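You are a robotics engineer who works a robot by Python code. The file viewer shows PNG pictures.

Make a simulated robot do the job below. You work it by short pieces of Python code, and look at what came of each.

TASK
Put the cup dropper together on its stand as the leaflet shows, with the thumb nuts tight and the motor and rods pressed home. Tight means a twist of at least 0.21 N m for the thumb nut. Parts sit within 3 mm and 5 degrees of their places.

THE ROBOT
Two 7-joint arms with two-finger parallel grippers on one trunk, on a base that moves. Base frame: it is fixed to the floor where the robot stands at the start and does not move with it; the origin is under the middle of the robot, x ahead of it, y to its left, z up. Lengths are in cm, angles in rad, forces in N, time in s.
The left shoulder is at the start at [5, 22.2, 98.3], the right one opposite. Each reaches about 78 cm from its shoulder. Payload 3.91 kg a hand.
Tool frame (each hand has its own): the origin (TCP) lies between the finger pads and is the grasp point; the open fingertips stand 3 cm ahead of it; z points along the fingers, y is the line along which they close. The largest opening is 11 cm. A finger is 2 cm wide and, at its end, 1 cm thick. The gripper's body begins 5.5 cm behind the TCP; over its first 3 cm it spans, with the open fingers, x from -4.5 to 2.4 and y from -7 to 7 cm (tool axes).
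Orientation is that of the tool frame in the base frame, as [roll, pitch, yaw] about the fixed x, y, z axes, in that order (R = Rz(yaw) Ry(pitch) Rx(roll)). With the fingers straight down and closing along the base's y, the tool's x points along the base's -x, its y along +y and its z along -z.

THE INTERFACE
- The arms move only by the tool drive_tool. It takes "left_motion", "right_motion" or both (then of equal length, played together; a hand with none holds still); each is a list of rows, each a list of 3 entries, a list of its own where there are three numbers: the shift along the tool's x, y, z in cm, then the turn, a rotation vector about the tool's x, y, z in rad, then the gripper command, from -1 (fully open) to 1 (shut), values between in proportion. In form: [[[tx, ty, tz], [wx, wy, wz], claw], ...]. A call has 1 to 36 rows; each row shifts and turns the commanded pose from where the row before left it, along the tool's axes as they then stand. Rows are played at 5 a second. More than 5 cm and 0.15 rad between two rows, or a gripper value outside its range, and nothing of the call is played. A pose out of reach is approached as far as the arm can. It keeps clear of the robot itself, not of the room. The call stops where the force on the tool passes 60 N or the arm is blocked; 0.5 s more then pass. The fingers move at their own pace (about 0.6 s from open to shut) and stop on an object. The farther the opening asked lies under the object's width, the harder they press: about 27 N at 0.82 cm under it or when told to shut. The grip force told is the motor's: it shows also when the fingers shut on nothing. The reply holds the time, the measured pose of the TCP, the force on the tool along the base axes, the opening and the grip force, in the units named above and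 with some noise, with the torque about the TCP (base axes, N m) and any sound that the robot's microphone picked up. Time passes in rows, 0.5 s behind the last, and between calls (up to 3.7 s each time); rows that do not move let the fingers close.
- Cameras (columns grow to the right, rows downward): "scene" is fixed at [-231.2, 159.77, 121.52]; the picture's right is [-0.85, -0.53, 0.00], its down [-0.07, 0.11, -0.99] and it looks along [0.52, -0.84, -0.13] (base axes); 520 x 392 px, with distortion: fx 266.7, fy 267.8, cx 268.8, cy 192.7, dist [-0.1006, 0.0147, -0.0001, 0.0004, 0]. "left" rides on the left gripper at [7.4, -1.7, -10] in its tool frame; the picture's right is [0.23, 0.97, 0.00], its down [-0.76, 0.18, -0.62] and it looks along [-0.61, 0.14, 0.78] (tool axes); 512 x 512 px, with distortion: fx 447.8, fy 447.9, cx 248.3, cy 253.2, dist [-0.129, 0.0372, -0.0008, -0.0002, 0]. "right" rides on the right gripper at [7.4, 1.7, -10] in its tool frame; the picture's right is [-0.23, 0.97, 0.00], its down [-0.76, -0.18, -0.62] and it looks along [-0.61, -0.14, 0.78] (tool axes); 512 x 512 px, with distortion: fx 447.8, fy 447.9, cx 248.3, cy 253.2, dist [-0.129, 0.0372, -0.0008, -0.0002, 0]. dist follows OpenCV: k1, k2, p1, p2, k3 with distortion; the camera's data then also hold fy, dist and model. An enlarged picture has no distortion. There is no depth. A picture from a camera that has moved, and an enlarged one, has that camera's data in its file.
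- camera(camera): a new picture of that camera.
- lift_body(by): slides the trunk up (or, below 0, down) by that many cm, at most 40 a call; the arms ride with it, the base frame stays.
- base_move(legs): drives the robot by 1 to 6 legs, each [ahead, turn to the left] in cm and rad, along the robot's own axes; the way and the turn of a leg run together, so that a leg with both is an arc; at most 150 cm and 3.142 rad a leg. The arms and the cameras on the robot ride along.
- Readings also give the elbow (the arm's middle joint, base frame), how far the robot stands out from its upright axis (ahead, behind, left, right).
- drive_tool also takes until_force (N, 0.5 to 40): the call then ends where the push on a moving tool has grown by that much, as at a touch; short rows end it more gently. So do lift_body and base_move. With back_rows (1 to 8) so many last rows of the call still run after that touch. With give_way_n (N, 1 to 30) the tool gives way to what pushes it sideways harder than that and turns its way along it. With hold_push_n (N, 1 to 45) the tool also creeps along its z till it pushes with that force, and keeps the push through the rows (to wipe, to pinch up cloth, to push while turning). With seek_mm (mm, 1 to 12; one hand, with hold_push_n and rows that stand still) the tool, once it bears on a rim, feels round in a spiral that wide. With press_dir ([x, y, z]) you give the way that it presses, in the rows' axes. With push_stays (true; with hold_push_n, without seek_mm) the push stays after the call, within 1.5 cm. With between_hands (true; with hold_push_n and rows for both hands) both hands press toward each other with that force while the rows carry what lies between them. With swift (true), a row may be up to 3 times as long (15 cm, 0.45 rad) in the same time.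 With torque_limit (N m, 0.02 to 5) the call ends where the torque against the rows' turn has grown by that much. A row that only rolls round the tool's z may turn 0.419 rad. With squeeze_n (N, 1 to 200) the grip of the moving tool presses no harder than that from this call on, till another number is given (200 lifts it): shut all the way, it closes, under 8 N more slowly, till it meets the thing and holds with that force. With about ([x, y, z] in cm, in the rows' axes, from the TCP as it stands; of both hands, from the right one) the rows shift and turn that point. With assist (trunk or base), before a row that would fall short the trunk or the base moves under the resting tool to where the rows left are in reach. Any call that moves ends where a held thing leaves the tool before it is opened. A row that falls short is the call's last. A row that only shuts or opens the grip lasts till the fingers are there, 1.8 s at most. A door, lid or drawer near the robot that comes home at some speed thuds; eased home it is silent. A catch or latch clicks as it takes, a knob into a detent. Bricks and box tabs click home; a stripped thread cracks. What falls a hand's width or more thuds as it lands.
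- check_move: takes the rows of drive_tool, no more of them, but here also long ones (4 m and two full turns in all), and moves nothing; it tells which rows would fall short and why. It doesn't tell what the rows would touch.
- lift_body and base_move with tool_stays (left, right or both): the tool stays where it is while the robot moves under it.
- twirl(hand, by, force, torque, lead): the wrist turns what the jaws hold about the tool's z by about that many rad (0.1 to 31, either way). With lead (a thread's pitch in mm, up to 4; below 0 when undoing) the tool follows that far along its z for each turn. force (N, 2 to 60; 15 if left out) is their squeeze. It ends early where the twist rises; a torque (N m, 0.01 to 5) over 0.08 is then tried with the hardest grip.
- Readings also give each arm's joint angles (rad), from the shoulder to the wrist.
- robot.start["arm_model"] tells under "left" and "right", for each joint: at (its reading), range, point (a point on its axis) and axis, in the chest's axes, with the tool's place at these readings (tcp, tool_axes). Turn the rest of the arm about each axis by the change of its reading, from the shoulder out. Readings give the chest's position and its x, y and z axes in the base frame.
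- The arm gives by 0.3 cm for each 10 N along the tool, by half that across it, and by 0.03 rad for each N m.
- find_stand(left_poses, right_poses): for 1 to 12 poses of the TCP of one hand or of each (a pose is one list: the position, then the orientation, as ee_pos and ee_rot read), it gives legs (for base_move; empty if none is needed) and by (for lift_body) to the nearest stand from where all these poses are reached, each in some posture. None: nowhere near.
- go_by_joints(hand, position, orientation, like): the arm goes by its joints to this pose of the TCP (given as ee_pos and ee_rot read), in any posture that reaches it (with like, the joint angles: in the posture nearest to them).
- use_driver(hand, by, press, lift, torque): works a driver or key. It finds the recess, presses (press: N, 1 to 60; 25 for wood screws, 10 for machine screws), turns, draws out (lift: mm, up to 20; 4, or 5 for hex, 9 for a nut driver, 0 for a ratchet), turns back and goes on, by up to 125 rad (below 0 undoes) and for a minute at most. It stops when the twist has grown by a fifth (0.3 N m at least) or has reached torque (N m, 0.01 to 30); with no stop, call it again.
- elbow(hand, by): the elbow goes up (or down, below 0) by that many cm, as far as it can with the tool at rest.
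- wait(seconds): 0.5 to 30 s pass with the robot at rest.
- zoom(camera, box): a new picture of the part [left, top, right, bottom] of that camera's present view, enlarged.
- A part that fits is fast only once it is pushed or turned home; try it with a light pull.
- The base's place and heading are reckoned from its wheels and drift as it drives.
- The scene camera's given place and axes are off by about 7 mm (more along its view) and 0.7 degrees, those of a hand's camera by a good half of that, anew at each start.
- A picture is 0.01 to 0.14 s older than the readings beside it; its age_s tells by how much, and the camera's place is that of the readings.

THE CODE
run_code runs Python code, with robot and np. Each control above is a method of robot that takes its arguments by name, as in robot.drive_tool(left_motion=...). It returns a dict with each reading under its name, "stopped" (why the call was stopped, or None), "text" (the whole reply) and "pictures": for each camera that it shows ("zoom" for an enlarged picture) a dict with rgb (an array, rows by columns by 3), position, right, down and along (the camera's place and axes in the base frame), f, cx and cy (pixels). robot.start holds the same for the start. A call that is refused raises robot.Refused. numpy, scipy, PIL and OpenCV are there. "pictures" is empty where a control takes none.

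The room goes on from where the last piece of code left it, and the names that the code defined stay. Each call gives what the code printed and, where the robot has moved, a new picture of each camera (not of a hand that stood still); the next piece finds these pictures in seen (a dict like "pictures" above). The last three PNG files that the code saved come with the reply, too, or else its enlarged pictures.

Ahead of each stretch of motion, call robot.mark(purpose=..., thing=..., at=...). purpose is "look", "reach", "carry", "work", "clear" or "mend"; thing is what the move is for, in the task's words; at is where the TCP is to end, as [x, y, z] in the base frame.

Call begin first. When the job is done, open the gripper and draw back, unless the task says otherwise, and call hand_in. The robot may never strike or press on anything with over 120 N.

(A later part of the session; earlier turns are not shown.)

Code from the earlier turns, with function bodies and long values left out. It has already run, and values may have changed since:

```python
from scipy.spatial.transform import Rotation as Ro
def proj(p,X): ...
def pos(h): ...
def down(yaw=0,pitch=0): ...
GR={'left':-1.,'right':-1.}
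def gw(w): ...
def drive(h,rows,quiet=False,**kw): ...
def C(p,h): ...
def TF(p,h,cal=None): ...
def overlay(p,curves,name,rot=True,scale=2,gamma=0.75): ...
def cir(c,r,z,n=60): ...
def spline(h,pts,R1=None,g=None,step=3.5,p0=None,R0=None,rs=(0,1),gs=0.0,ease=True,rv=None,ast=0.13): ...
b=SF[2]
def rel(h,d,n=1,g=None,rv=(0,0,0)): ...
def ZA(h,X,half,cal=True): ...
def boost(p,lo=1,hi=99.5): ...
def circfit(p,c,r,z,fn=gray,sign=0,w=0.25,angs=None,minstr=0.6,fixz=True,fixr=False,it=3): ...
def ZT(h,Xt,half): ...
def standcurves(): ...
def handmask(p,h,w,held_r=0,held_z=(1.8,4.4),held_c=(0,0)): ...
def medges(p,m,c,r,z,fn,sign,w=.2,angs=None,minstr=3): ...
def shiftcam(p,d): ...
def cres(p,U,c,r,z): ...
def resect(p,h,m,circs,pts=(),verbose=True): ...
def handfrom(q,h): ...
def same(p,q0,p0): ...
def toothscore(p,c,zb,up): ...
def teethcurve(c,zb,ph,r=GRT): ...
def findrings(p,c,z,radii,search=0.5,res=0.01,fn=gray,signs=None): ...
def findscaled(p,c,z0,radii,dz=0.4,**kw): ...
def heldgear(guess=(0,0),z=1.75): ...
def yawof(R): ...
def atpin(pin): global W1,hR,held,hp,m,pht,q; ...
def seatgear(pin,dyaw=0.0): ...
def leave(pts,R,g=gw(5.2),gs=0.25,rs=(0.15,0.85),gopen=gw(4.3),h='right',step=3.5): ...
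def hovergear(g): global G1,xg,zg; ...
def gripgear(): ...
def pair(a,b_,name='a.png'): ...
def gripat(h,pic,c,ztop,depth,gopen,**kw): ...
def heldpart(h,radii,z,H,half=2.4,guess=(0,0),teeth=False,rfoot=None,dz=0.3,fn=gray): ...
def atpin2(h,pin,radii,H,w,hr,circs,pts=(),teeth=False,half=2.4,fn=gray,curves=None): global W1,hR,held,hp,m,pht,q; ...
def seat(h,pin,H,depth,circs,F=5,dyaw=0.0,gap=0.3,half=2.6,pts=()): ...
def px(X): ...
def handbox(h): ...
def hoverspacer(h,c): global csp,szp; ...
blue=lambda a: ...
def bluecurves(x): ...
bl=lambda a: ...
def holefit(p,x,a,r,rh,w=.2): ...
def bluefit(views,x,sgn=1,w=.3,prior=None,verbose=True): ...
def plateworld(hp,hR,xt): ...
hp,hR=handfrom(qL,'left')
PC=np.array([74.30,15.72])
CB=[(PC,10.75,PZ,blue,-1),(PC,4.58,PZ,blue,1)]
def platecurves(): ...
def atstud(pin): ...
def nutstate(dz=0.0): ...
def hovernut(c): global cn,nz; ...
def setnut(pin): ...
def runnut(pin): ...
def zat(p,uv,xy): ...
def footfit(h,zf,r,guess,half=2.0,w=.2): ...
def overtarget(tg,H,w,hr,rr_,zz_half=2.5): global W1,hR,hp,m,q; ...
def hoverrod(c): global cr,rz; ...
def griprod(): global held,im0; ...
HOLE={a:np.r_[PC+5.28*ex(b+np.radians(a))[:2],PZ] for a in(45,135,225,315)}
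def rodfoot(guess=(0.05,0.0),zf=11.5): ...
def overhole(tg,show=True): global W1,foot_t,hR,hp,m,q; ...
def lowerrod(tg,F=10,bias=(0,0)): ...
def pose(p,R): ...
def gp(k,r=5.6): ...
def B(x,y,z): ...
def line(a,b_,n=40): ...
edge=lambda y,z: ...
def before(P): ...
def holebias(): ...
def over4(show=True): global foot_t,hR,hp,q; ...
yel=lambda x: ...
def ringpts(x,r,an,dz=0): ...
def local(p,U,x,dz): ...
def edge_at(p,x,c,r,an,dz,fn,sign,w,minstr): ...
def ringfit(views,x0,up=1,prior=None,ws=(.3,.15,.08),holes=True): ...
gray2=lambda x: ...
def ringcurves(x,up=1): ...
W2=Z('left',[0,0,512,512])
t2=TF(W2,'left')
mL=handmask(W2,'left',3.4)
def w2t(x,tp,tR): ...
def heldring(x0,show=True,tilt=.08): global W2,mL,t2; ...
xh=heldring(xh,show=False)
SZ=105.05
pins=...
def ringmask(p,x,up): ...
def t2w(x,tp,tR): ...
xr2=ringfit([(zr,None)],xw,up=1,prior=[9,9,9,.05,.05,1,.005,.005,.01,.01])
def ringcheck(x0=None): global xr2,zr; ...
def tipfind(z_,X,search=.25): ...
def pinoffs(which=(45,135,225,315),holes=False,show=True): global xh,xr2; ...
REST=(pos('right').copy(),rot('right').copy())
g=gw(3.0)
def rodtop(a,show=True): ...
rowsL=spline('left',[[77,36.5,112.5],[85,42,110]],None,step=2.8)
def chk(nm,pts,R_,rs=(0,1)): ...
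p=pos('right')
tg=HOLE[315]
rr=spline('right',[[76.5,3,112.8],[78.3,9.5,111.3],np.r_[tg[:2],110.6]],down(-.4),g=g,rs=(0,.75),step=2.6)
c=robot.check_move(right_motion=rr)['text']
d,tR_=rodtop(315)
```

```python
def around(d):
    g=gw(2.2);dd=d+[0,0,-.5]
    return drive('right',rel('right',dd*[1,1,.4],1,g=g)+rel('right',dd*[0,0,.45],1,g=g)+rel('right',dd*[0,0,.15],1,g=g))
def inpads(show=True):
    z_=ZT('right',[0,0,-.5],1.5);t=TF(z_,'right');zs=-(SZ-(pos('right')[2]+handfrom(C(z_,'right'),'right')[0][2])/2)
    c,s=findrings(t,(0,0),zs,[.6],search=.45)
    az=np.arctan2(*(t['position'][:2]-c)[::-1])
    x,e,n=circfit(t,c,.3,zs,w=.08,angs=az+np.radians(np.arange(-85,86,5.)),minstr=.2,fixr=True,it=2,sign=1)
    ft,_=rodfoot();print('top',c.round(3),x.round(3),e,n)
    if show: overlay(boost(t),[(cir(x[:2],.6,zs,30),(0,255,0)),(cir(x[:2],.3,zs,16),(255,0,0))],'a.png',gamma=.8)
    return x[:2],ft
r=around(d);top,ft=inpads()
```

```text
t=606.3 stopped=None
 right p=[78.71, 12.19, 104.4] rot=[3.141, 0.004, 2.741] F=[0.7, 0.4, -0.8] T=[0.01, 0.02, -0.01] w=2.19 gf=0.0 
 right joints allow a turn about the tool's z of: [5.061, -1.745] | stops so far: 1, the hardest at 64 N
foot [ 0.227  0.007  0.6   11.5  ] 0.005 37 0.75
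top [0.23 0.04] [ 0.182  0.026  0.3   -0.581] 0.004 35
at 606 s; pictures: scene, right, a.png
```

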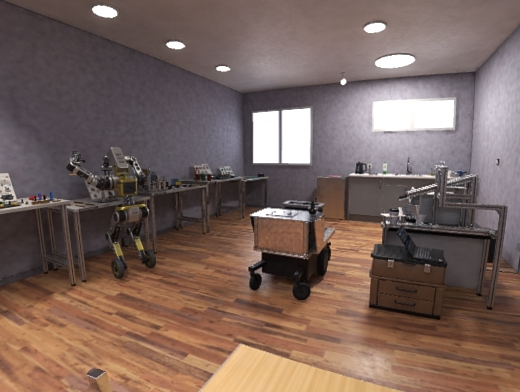

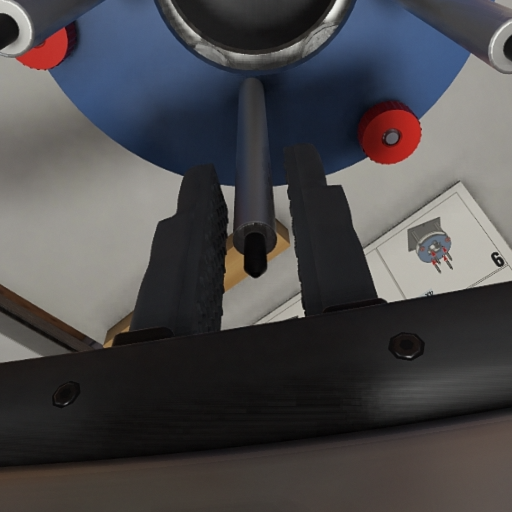

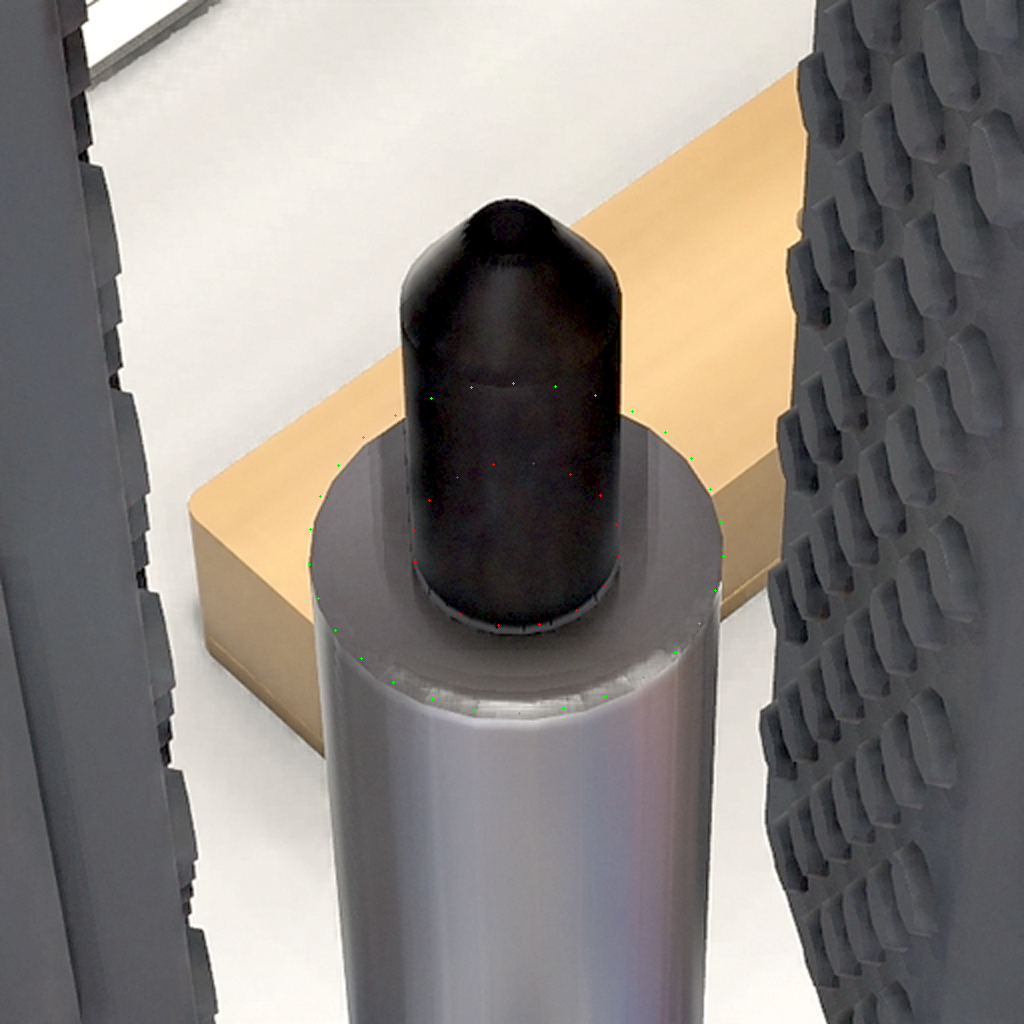

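```python
def hear(r): return [l for l in r['text'].split('\n') if l.startswith('heard')]
r=drive('right',rel('right',[0,0,0],2,g=1.0));z0=pos('right')[2]
r=drive('right',rel('right',[0,0,-.8],6),until_force=10);print(z0,pos('right')[2],hear(r))
```

```text
t=607.1 stopped=None
 right p=[78.73, 12.2, 104.44] rot=[-3.14, 0.004, 2.741] F=[0.4, 0.0, 0.1] T=[0.01, 0.0, 0.02] w=1.06 gf=27.5 
 right joints allow a turn about the tool's z of: [5.061, -1.745] | stops so far: 1, the hardest at 64 N
t=608.8 stopped=stopped in row 6 (right hand): the force on the tool changed by as much as was asked; the commanded pose now lies on the row's line, as far along as the tool got
 right p=[78.73, 12.21, 104.44] rot=[3.141, 0.004, 2.741] F=[0.6, 0.3, -0.6] T=[-0.01, -0.02, 0.04] w=1.06 gf=27.2 
 right joints allow a turn about the tool's z of: [5.061, -1.745] | stops so far: 1, the hardest at 64 N | stopped in row 6 (right hand): the force on the tool changed by as much as was asked; the commanded pose now lies on the row's line, as far along as the tool got
104.44 104.44 []
at 609 s; pictures: scene, right
```

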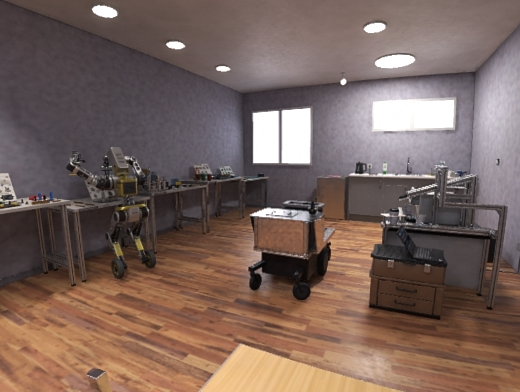

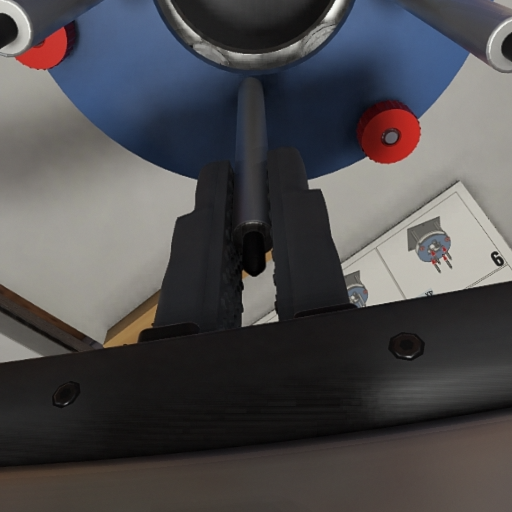

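```python
z0=pos('right')[2]
r=drive('right',rel('right',[0,0,0.6],6),until_force=3);print(z0,pos('right')[2],hear(r))
```

```text
t=610.5 stopped=None
 right p=[78.57, 12.43, 105.14] rot=[-3.139, 0.008, 2.741] F=[0.6, -0.6, -1.1] T=[-0.13, -0.08, -0.02] w=1.06 gf=27.4 
 right joints allow a turn about the tool's z of: [5.061, -1.745] | heard: pop | stops so far: 1, the hardest at 64 N
104.44 105.14 ['heard: pop']
at 610 s; pictures: scene, right
```

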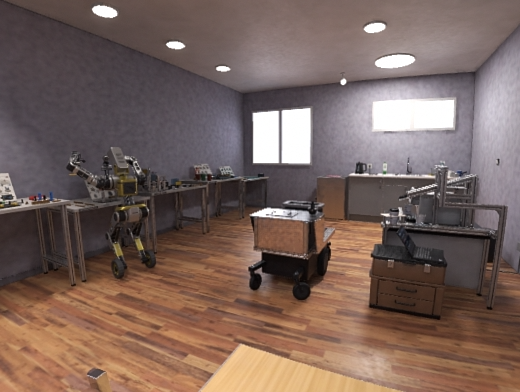

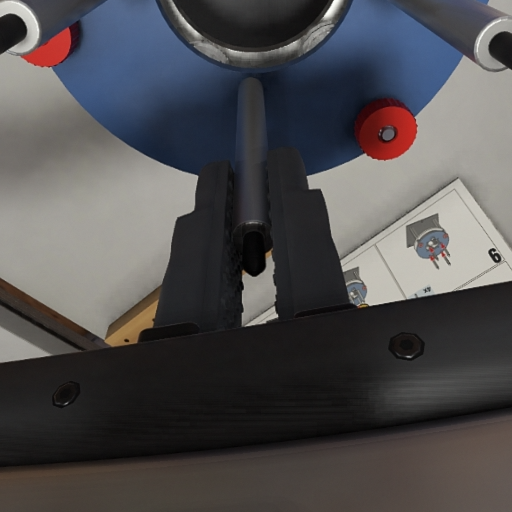

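```python
e=over4()
def footvec(): return hp+hR@foot_t-tg
print(footvec())
```

```text
foot [ 0.262 -0.03   0.6   11.5  ] 0.001 37 0.78
resect [ 0.    0.03 -0.15] [-0.0033, -0.005, 0.0008] [(40, -0.007, 0.02)]
bore edge 23 0.084 0.013
reading [ 78.57  12.43 105.14] fit [ 78.639  12.455 105.021] [-3.139  0.012  2.738] foot - hole [ 0.041 -0.017  0.419]
[ 0.041 -0.017  0.419]
at 610 s; pictures: a.png
```

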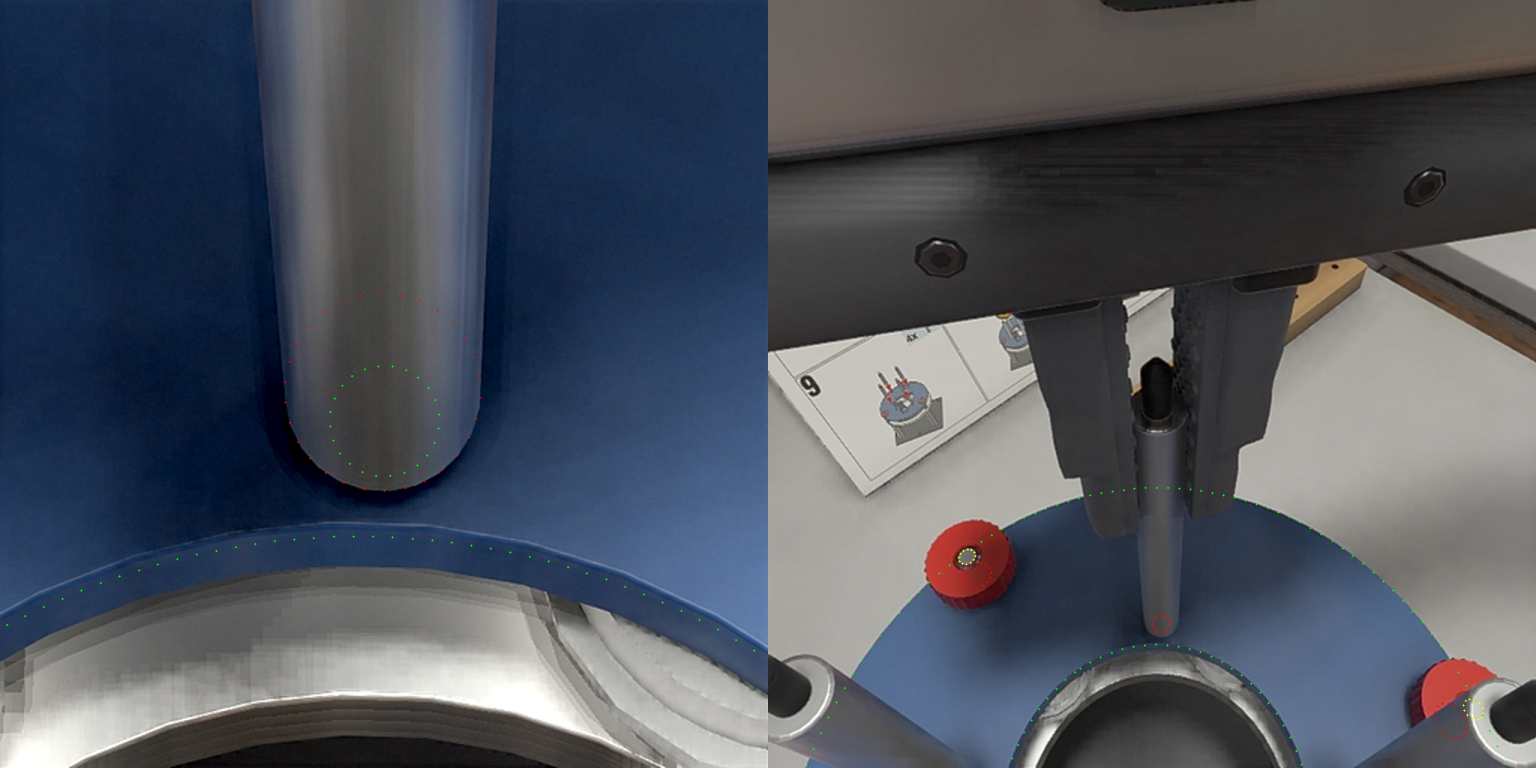

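```python
r=drive('right',rel('right',[0,0,-1.3],7),until_force=10);print(hear(r));e=over4(show=False)
```

```text
t=612.3 stopped=stopped in row 7 (right hand): the force on the tool changed by as much as was asked; the commanded pose now lies on the row's line, as far along as the tool got
 right p=[78.74, 12.39, 104.39] rot=[-3.141, 0.003, 2.737] F=[0.9, -0.7, 0.9] T=[-0.03, -0.03, -0.01] w=1.06 gf=26.5 
 right joints allow a turn about the tool's z of: [5.061, -1.745] | heard: snap | stops so far: 1, the hardest at 64 N | stopped in row 7 (right hand): the force on the tool changed by as much as was asked; the commanded pose now lies on the row's line, as far along as the tool got
['heard: snap']
foot [ 0.257 -0.026  0.6   11.5  ] 0.006 37 0.69
resect [ 0.07  0.01 -0.08] [-0.0027, -0.0032, 0.0009] [(39, -0.003, 0.012)]
bore edge 23 0.081 0.011
reading [ 78.74  12.39 104.39] fit [ 78.717  12.368 104.485] [3.141 0.008 2.738] foot - hole [ 0.097 -0.05  -0.116]
at 612 s; pictures: scene, right, 814_zoom.png, 816_zoom.png, 818_zoom.png
```

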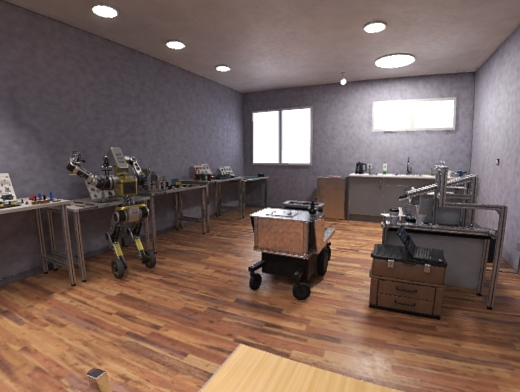

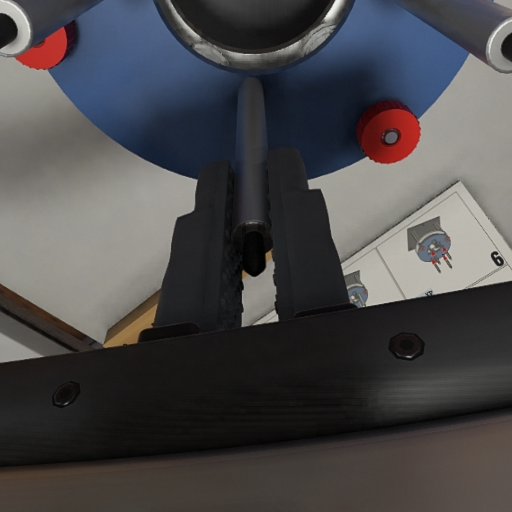

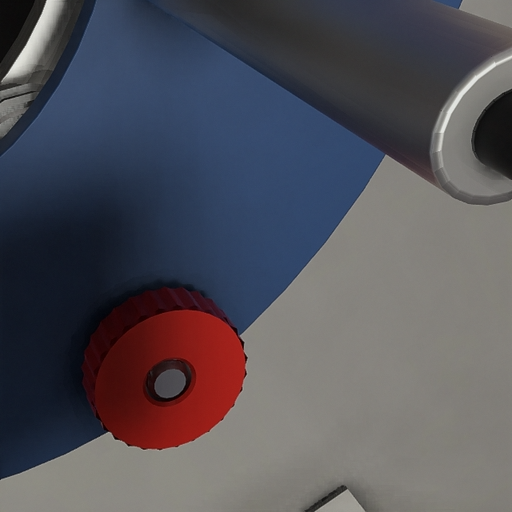

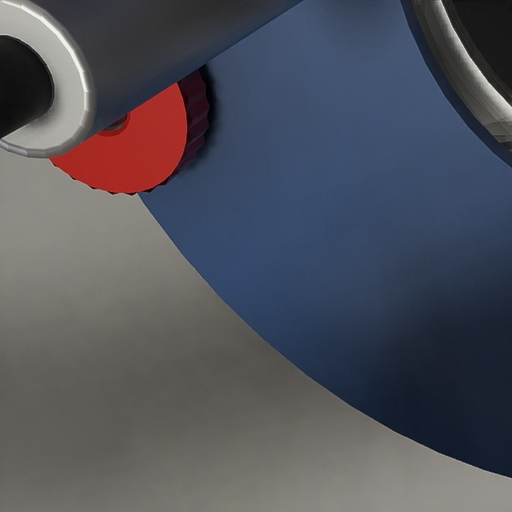

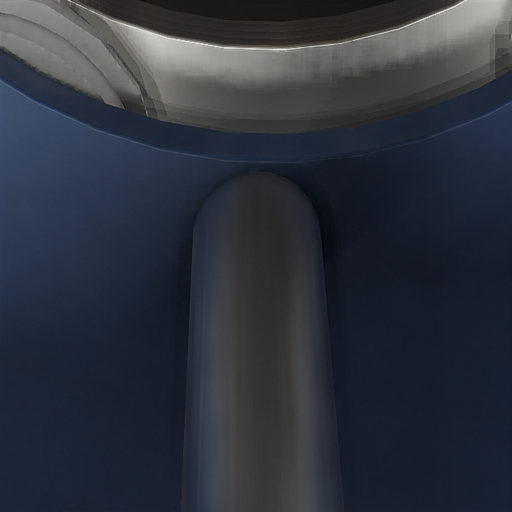

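```python
def hop(a):
    global tg
    tg=HOLE[a];p=pos('right');g=gw(3.0);T_=np.r_[tg[:2],110.6];u=(T_-p)*[1,1,0]
    robot.mark(purpose='mend',thing='rod',at=[tg[0],tg[1],104.55])
    rows=rel('right',[0,0,0],3,g=g);GR['right']=g
    rows+=spline('right',[p+[0,0,3.5],np.r_[(p+u*.1)[:2],110.7],np.r_[(p+u*.55)[:2],111.3],T_],down(-.4),g=g,step=2.6)
    c=robot.check_move(right_motion=rows)['text'];assert 'every row' in c,c
    r=drive('right',rows);assert not hear(r) and r['stopped'] is None
    d,_=rodtop(a,show=False);assert np.linalg.norm(d[:2])<.6
    r=around(d);return inpads()
top,ft=hop(45)
```

```text
t=615.0 stopped=None
 right p=[77.39, 19.89, 110.86] rot=[3.141, 0.004, 2.748] F=[-0.4, 0.0, -0.8] T=[0.0, 0.02, 0.0] w=2.98 gf=0.1 
 right joints allow a turn about the tool's z of: [1.745, -1.571] | stops so far: 1, the hardest at 64 N
rod 45 rings [0.13 0.05] pin base [0.155 0.043] 0.002 35 from TCP [ 0.305 -0.105 -5.816] tool [-0.305  0.021  5.817]
t=616.1 stopped=None
 right p=[77.7, 19.85, 104.29] rot=[-3.141, 0.004, 2.748] F=[-0.8, 0.8, 0.3] T=[0.01, 0.02, -0.03] w=2.15 gf=0.1 
 right joints allow a turn about the tool's z of: [2.269, -1.745] | stops so far: 1, the hardest at 64 N
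foot [-0.017 -0.065  0.6   11.5  ] 0.002 37 0.74
top [-0.02 -0.04] [-0.042 -0.04   0.3   -0.718] 0.004 35
at 616 s; pictures: scene, right, a.png
```

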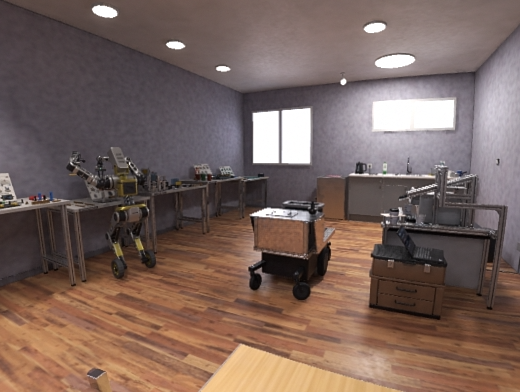

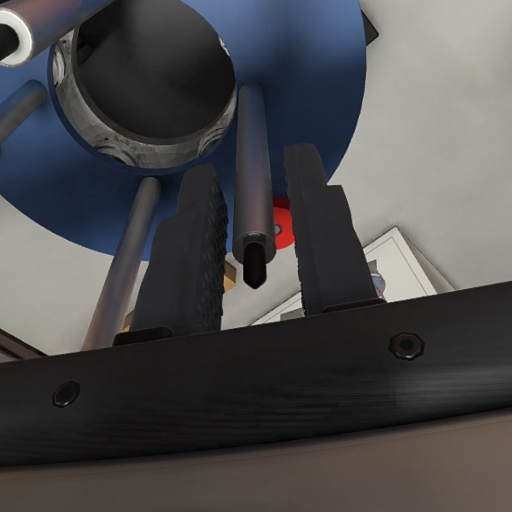

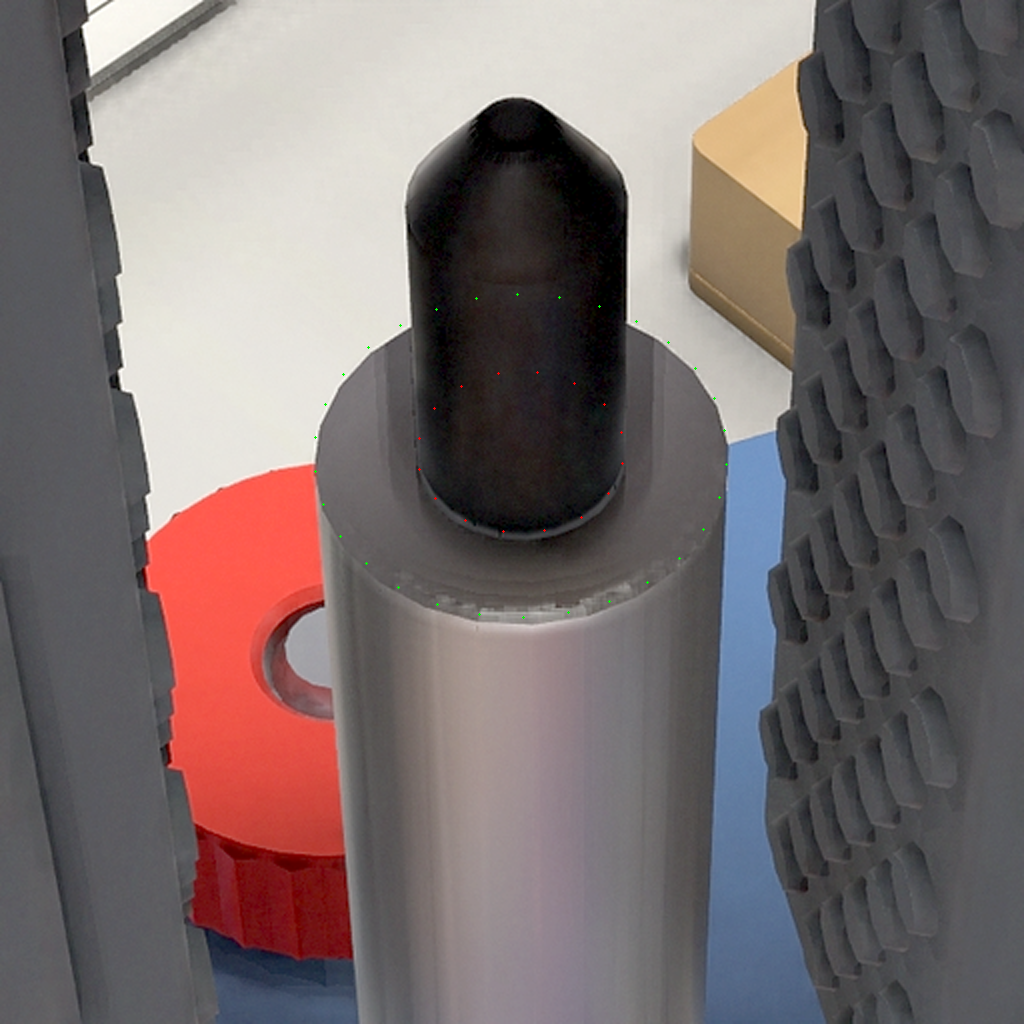

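```python
def repress():
    r=drive('right',rel('right',[0,0,0],2,g=1.0));h1=hear(r);z0=pos('right')[2]
    r=drive('right',rel('right',[0,0,-.9],6),until_force=10);print(z0,pos('right')[2],h1,hear(r));return r
r=repress()
```

```text
t=616.8 stopped=None
 right p=[77.71, 19.83, 104.3] rot=[3.141, 0.004, 2.746] F=[-0.4, 0.3, -0.3] T=[0.02, 0.0, -0.01] w=1.1 gf=27.0 
 right joints allow a turn about the tool's z of: [2.269, -1.745] | stops so far: 1, the hardest at 64 N
t=618.4 stopped=stopped in row 5 (right hand): the force on the tool changed by as much as was asked; the commanded pose now lies on the row's line, as far along as the tool got
 right p=[77.77, 19.79, 104.25] rot=[3.141, 0.002, 2.748] F=[-0.4, 1.2, 0.6] T=[0.06, 0.07, 0.0] w=1.1 gf=27.3 
 right joints allow a turn about the tool's z of: [2.269, -1.745] | heard: pop | stops so far: 1, the hardest at 64 N | stopped in row 5 (right hand): the force on the tool changed by as much as was asked; the commanded pose now lies on the row's line, as far along as the tool got
104.3 104.25 [] ['heard: pop']
at 618 s; pictures: scene, right
```

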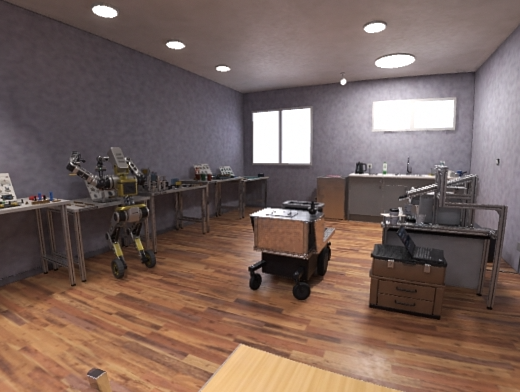

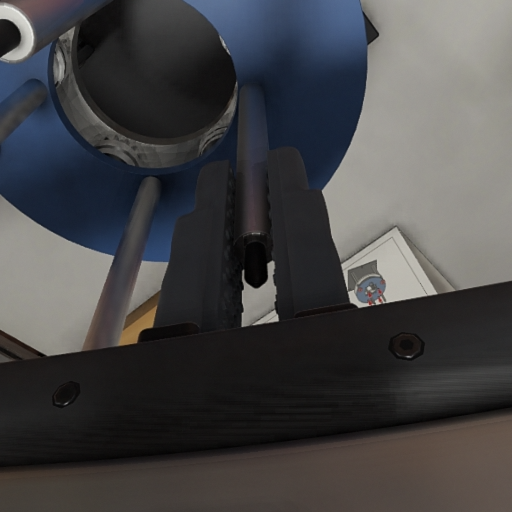

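```python
z0=pos('right')[2]
r=drive('right',rel('right',[0,0,-.9],6),until_force=10);print(z0,pos('right')[2],hear(r))
```

```text
t=619.9 stopped=stopped in row 5 (right hand): the force on the tool changed by as much as was asked; the commanded pose now lies on the row's line, as far along as the tool got
 right p=[77.79, 19.75, 104.25] rot=[3.136, 0.0, 2.745] F=[-0.1, 0.2, 0.4] T=[-0.01, -0.01, -0.01] w=1.1 gf=27.6 
 right joints allow a turn about the tool's z of: [2.269, -1.745] | stops so far: 1, the hardest at 64 N | stopped in row 5 (right hand): the force on the tool changed by as much as was asked; the commanded pose now lies on the row's line, as far along as the tool got
104.25 104.25 []
at 620 s; pictures: scene
```

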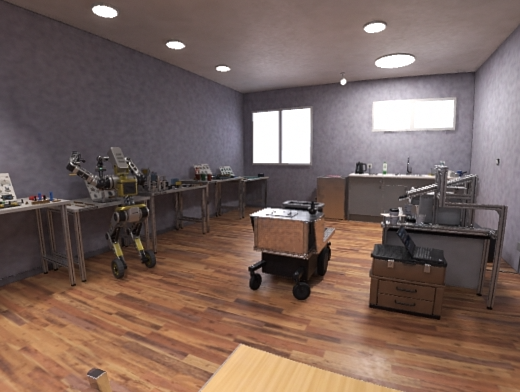

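```python
def reseat():
    z0=pos('right')[2]
    r=drive('right',rel('right',[0,0,.55],4),until_force=5);h1=hear(r);z1=pos('right')[2]
    r=drive('right',rel('right',[0,0,-1.3],7),until_force=10);print(z0,z1,pos('right')[2],h1,hear(r));return r
r=reseat()
```

```text
t=621.0 stopped=None
 right p=[77.78, 19.88, 104.91] rot=[3.136, -0.002, 2.745] F=[-0.6, -0.5, -1.4] T=[0.0, 0.05, -0.01] w=1.1 gf=27.1 
 right joints allow a turn about the tool's z of: [2.269, -1.745] | stops so far: 1, the hardest at 64 N
t=622.9 stopped=stopped in row 7 (right hand): the force on the tool changed by as much as was asked; the commanded pose now lies on the row's line, as far along as the tool got
 right p=[77.65, 19.88, 104.31] rot=[3.138, 0.002, 2.745] F=[-1.1, -0.1, 1.4] T=[0.02, 0.01, -0.01] w=1.1 gf=27.2 
 right joints allow a turn about the tool's z of: [2.443, -1.745] | heard: snap | stops so far: 1, the hardest at 64 N | stopped in row 7 (right hand): the force on the tool changed by as much as was asked; the commanded pose now lies on the row's line, as far along as the tool got
104.25 104.91 104.31 [] ['heard: snap']
at 623 s; pictures: scene
```

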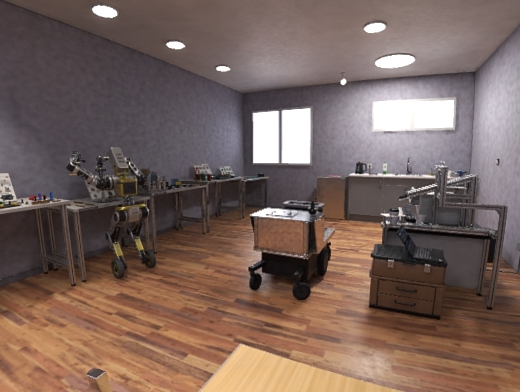

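```python
top,ft=hop(135)
```

```text
t=625.9 stopped=None
 right p=[70.26, 18.79, 110.65] rot=[-3.14, -0.003, 2.745] F=[0.1, 0.3, -0.6] T=[-0.03, 0.0, -0.01] w=2.96 gf=0.1 
 right joints allow a turn about the tool's z of: [0.0, -0.524] | stops so far: 1, the hardest at 64 N
rod 135 rings [-0.03 -0.08] pin base [-0.012 -0.088] 0.002 35 from TCP [ 0.019  0.1   -5.582] tool [-0.008  0.106  5.582]
t=627.0 stopped=None
 right p=[70.27, 18.93, 104.47] rot=[-3.141, -0.003, 2.744] F=[0.3, -0.4, -0.4] T=[-0.02, 0.01, -0.04] w=2.18 gf=0.1 
 right joints allow a turn about the tool's z of: [1.222, -1.92] | stops so far: 1, the hardest at 64 N
foot [ 0.102 -0.002  0.6   11.5  ] 0.002 37 0.7
top [0.23 0.  ] [ 0.176 -0.009  0.3   -0.594] 0.005 35
at 627 s; pictures: scene, right, a.png
```

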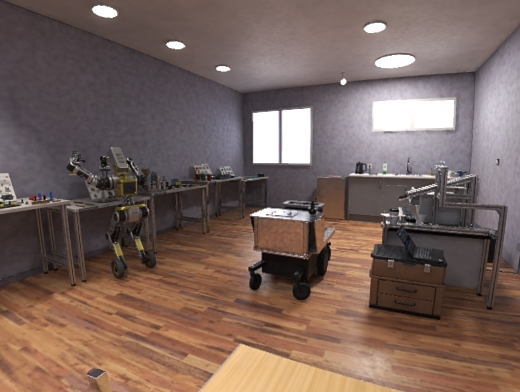

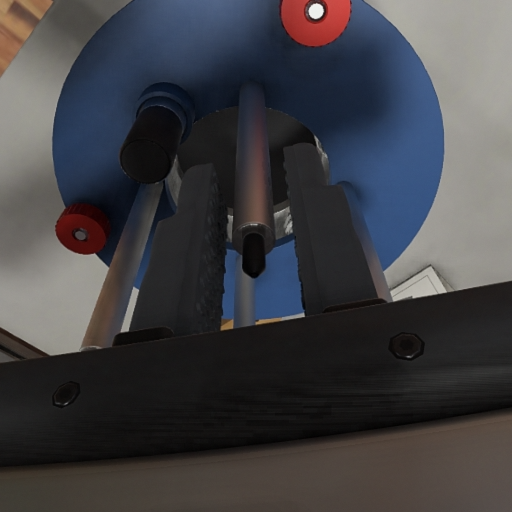

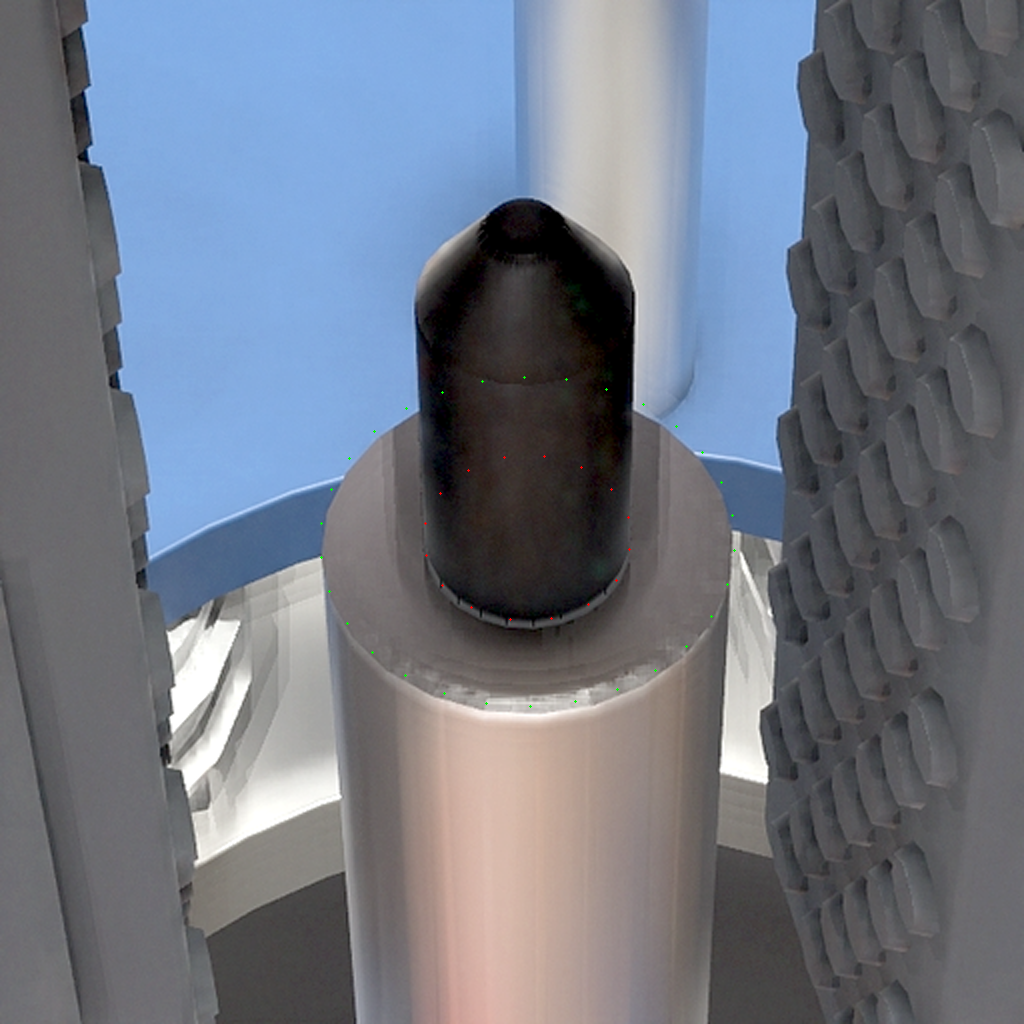

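```python
r=drive('right',rel('right',[0,0,0],2,g=1.0));print(hear(r))
r=reseat()
```

```text
t=627.7 stopped=None
 right p=[70.27, 18.92, 104.48] rot=[-3.141, -0.003, 2.744] F=[-0.3, -1.3, 1.0] T=[0.04, -0.04, -0.01] w=1.09 gf=26.7 
 right joints allow a turn about the tool's z of: [1.222, -1.92] | heard: snap | stops so far: 1, the hardest at 64 N
['heard: snap']
t=628.8 stopped=stopped in row 3 (right hand): the force on the tool changed by as much as was asked; the commanded pose now lies on the row's line, as far along as the tool got
 right p=[70.28, 18.93, 104.48] rot=[-3.141, -0.003, 2.744] F=[-0.7, -0.2, -0.4] T=[-0.01, 0.03, 0.01] w=1.09 gf=26.6 
 right joints allow a turn about the tool's z of: [1.222, -1.92] | heard: pop | stops so far: 1, the hardest at 64 N | stopped in row 3 (right hand): the force on the tool changed by as much as was asked; the commanded pose now lies on the row's line, as far along as the tool got
t=630.1 stopped=stopped in row 4 (right hand): the force on the tool changed by as much as was asked; the commanded pose now lies on the row's line, as far along as the tool got
 right p=[70.27, 18.94, 104.47] rot=[-3.141, -0.003, 2.744] F=[1.1, -0.9, 0.6] T=[0.04, 0.0, 0.02] w=1.09 gf=27.0 
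 right joints allow a turn about the tool's z of: [1.222, -1.92] | stops so far: 1, the hardest at 64 N | stopped in row 4 (right hand): the force on the tool changed by as much as was asked; the commanded pose now lies on the row's line, as far along as the tool got
104.48 104.48 104.47 ['heard: pop'] []
at 630 s; pictures: scene, right
```

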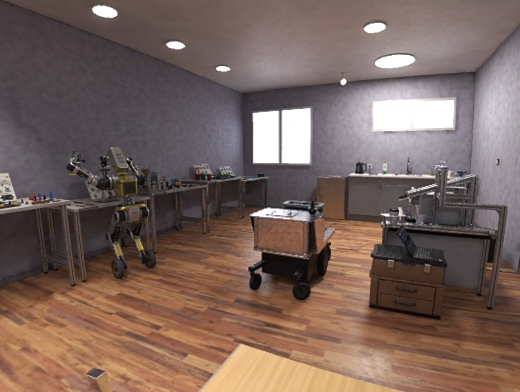

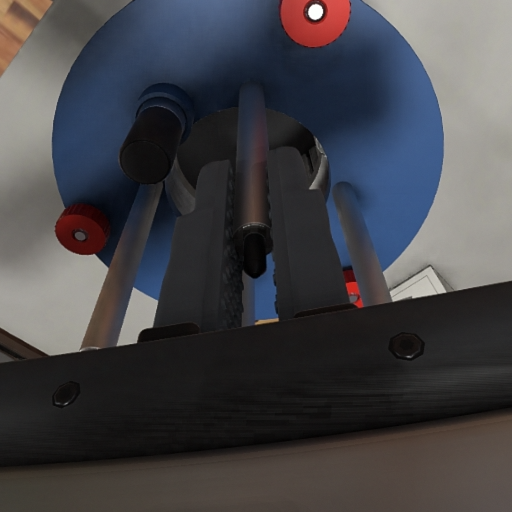

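```python
r=reseat()
```

```text
t=631.3 stopped=None
 right p=[70.3, 18.91, 105.02] rot=[-3.139, -0.003, 2.744] F=[-0.8, -0.7, -0.9] T=[0.01, 0.0, 0.02] w=1.09 gf=26.7 
 right joints allow a turn about the tool's z of: [1.222, -1.92] | stops so far: 1, the hardest at 64 N
t=633.1 stopped=stopped in row 7 (right hand): the force on the tool changed by as much as was asked; the commanded pose now lies on the row's line, as far along as the tool got
 right p=[70.35, 19.02, 104.57] rot=[-3.141, -0.003, 2.744] F=[-0.3, -1.5, 0.9] T=[0.01, -0.01, -0.02] w=1.09 gf=27.2 
 right joints allow a turn about the tool's z of: [1.222, -1.92] | heard: snap | stops so far: 1, the hardest at 64 N | stopped in row 7 (right hand): the force on the tool changed by as much as was asked; the commanded pose now lies on the row's line, as far along as the tool got
104.47 105.02 104.57 [] ['heard: snap']
at 633 s; pictures: scene
```

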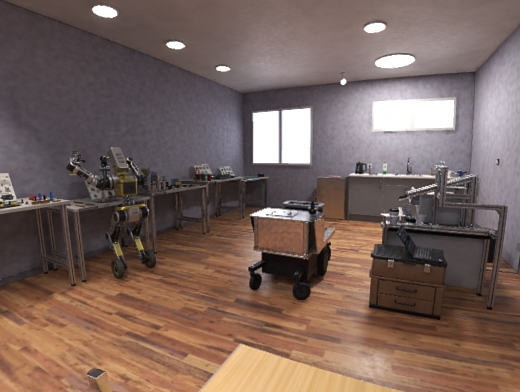

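```python
top,ft=hop(225)
```

```text
t=635.8 stopped=None
 right p=[70.99, 11.46, 110.63] rot=[3.141, -0.003, 2.744] F=[-0.5, 0.0, 0.9] T=[0.0, -0.04, -0.02] w=3.0 gf=0.1 
 right joints allow a turn about the tool's z of: [1.92, 0.0] | stops so far: 1, the hardest at 64 N
rod 225 rings [-0.08 -0.01] pin base [-0.052 -0.027] 0.002 35 from TCP [ 0.14   0.021 -5.636] tool [-0.151  0.078  5.635]
t=636.9 stopped=None
 right p=[71.15, 11.46, 104.47] rot=[-3.135, 0.004, 2.744] F=[0.4, 0.0, -0.1] T=[0.01, -0.03, -0.01] w=2.16 gf=0.1 
 right joints allow a turn about the tool's z of: [2.967, -1.92] | stops so far: 1, the hardest at 64 N
foot [ 0.115  0.036  0.6   11.5  ] 0.001 37 0.75
top [ 0.05 -0.02] [ 0.033 -0.025  0.3   -0.577] 0.004 35
at 637 s; pictures: scene, right, a.png
```

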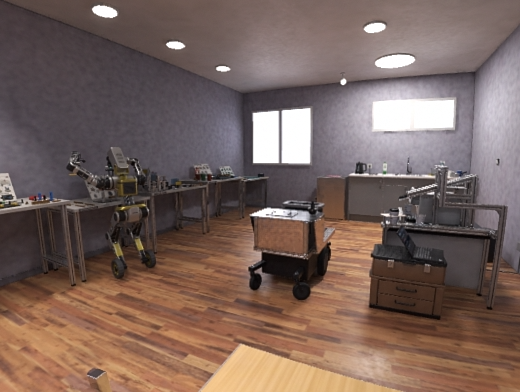

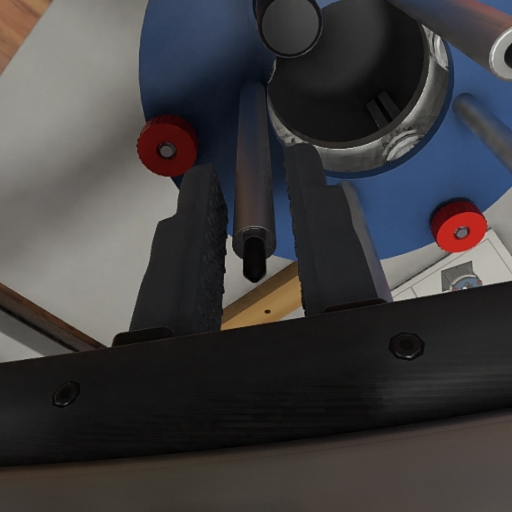

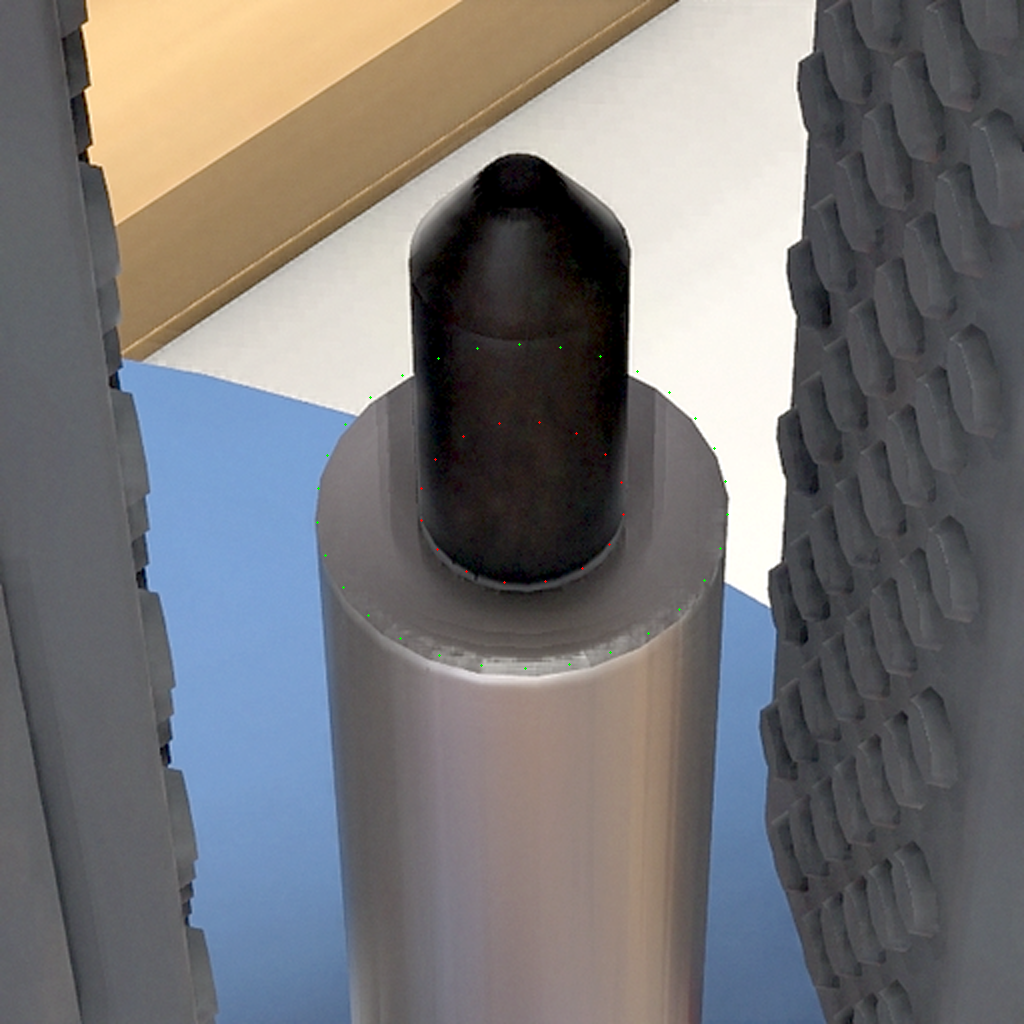

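```python
r=drive('right',rel('right',[0,0,0],2,g=1.0));print(hear(r))
if not hear(r):
    r=drive('right',rel('right',[0,0,-.9],6),until_force=10);print(hear(r))
```

```text
t=637.7 stopped=None
 right p=[71.16, 11.47, 104.48] rot=[-3.135, 0.004, 2.744] F=[0.4, 0.4, 0.9] T=[0.02, -0.03, 0.02] w=1.07 gf=27.1 
 right joints allow a turn about the tool's z of: [2.967, -1.92] | heard: snap | stops so far: 1, the hardest at 64 N
['heard: snap']
at 638 s; pictures: scene, right
```

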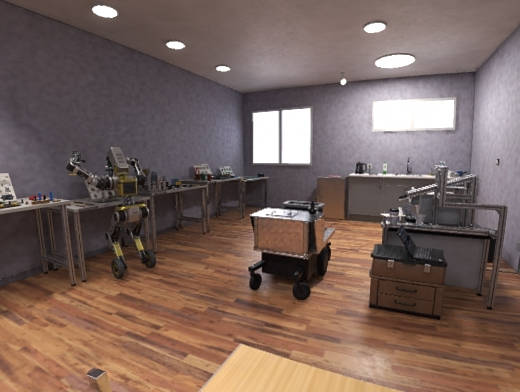

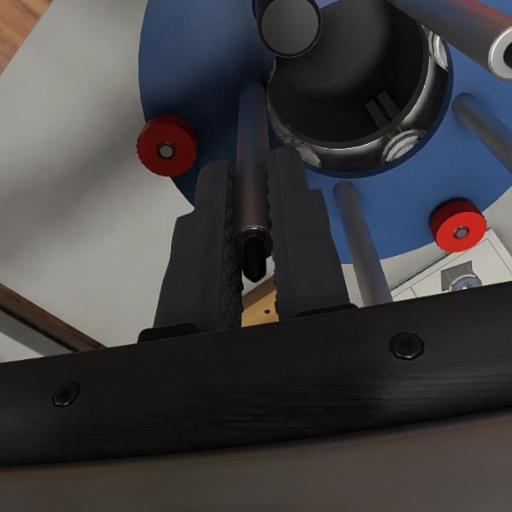

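```python
p=pos('right');g=gw(3.4)
rowsR=rel('right',[0,0,0],3,g=g);GR0=GR['right'];GR['right']=g
rowsR+=spline('right',[p+[0,0,3.5],p+[.8,-.8,6.4],[74,3,112.3],[70.5,-4.5,114],[66.3,-8,114.9]],REST[1],rs=(0.35,1.0),g=g,step=2.7)
c=robot.check_move(right_motion=rowsR)['text'];print(len(rowsR),c)
assert 'every row' in c
robot.mark(purpose='clear',thing='rod',at=[66.3,-8,114.9])
r=drive('right',rowsR);assert not hear(r)
xh=heldring(xh,show=False)
yawT=b+np.pi/4+np.pi+xh[5];Rt=Ro.from_rotvec([.006,0,0]).as_matrix()@down(yawT);hvL=np.r_[PC,108.05]-Rt@xh[:3];print(yawT,hvL)
rows=spline('left',[[79,30,112.5],[72,19.8,112.8],hvL+[.15,.15,1.6],hvL],Rt,step=2.8)
c=robot.check_move(left_motion=rows)['text'];print(len(rows),c);assert 'every row' in c
robot.mark(purpose='carry',thing='yellow ring',at=[hvL[0],hvL[1],109.2])
r=drive('left',rows)
def hovercheck():
    global xh,xr2
    xh=heldring(xh,show=False)
    w2=C(W2,'left');m2=np.maximum(mL,ringmask(t2,xh,-1))
    za=same(ZA('left',np.r_[HOLE[45][:2],105.6],1.8),w2,None);c45,s=findrings(za,HOLE[45][:2],SZ,[0.6],search=.4)
    q2,Us=resect(w2,'left',m2,CB[:1],pts=[(np.r_[HOLE[45][:2],SZ],proj(w2,np.r_[c45,SZ])[0])] if s>.4 else []);hpL,hRL=handfrom(q2,'left')
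    xw=t2w(xh,hpL,hRL);print('left: ring - place',(xw[:2]-PC).round(3),xw[2].round(2),xw[3:5].round(4),(xw[5]-b-np.pi/4).round(4),s)
    zr=C(ZA('right',np.r_[PC,106.5],8.5),'right')
    xr2=ringfit([(zr,None)],xw,up=1,prior=[9,9,9,.05,.05,1,.005,.005,.01,.01]);cs=[]
    for a in (45,225,315):
        z_=same(ZA('right',np.r_[HOLE[a][:2],105.6],1.5),zr,None);c,s=findrings(z_,HOLE[a][:2],SZ,[0.6],search=.4);print(a,c-HOLE[a][:2],s)
    print('right: ring - place',(xr2[:2]-PC).round(3),xr2[2].round(2),xr2[3:5].round(4),(xr2[5]-b-np.pi/4).round(4))
    zb=same(ZA('left',np.r_[HOLE[225][:2],106.6],1.3),q2,None)
    pair(overlay(boost(zr),pins+ringcurves(xr2),None,gamma=1),overlay(boost(zb),pins+ringcurves(xw),None,gamma=1))
    return xw
xw=hovercheck()
```

```text
15 every row is in reach
t=641.3 stopped=None
 right p=[66.07, -8.06, 114.76] rot=[2.598, 0.12, -2.955] F=[0.3, -0.5, -0.1] T=[0.01, 0.0, 0.02] w=3.39 gf=0.0 
 right joints allow a turn about the tool's z of: [5.411, -1.222] | stops so far: 1, the hardest at 64 N
[ 0.02  -5.529  2.468  0.001 -0.008 -2.603  6.556  4.579  0.636  0.39 ] [(6, 0, None, 9, 0.013), (6, 1, None, 13, 0.013), (7, 0, None, 30, 0.004), (7, 1, None, 16, 0.013), (9, 0, 0, 16, 0.008), (9, 0, 2, 24, 0.004)]
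1.4445039632024885 [ 68.817  16.422 110.522]
13 every row is in reach
t=644.3 stopped=None
 left p=[68.92, 16.34, 110.3] rot=[-3.14, 0.005, -1.697] F=[0.2, -0.2, -0.4] T=[0.0, 0.05, -0.02] w=1.96 gf=26.6 
 left joints allow a turn about the tool's z of: [0.524, -3.491] | stops so far: 1, the hardest at 64 N
[ 0.033 -5.521  2.416  0.003  0.    -2.603  6.559  4.578  0.629  0.383] [(6, 0, None, 6, 0.034), (6, 1, None, 13, 0.007), (7, 0, None, 30, 0.005), (7, 1, None, 17, 0.012), (9, 0, 0, 16, 0.006), (9, 0, 2, 24, 0.004)]
resect [-0.01  0.05 -0.01] [0.0012, -0.0001, 0.0] [(54, -0.001, 0.013)]
left: ring - place [ 0.087 -0.094] 107.93 [ 0.005 -0.004] 0.0026 0.477
[ 74.252  15.689 108.064   0.006  -0.001   0.911   6.556   4.583   0.651   0.375] [(6, 0, None, 39, 0.013), (6, 1, None, 48, 0.012), (7, 0, None, 54, 0.009), (7, 1, None, 51, 0.018), (9, 0, 0, 24, 0.011), (9, 0, 2, 24, 0.008), (9, 0, 3, 24, 0.011)]
45 [0.07 0.4 ] 0.333
225 [0.01 0.4 ] 0.502
315 [0.07 0.33] 0.278
right: ring - place [-0.048 -0.031] 108.06 [ 0.006 -0.001] 0.0049
at 644 s; pictures: scene, right, left, a.png
```

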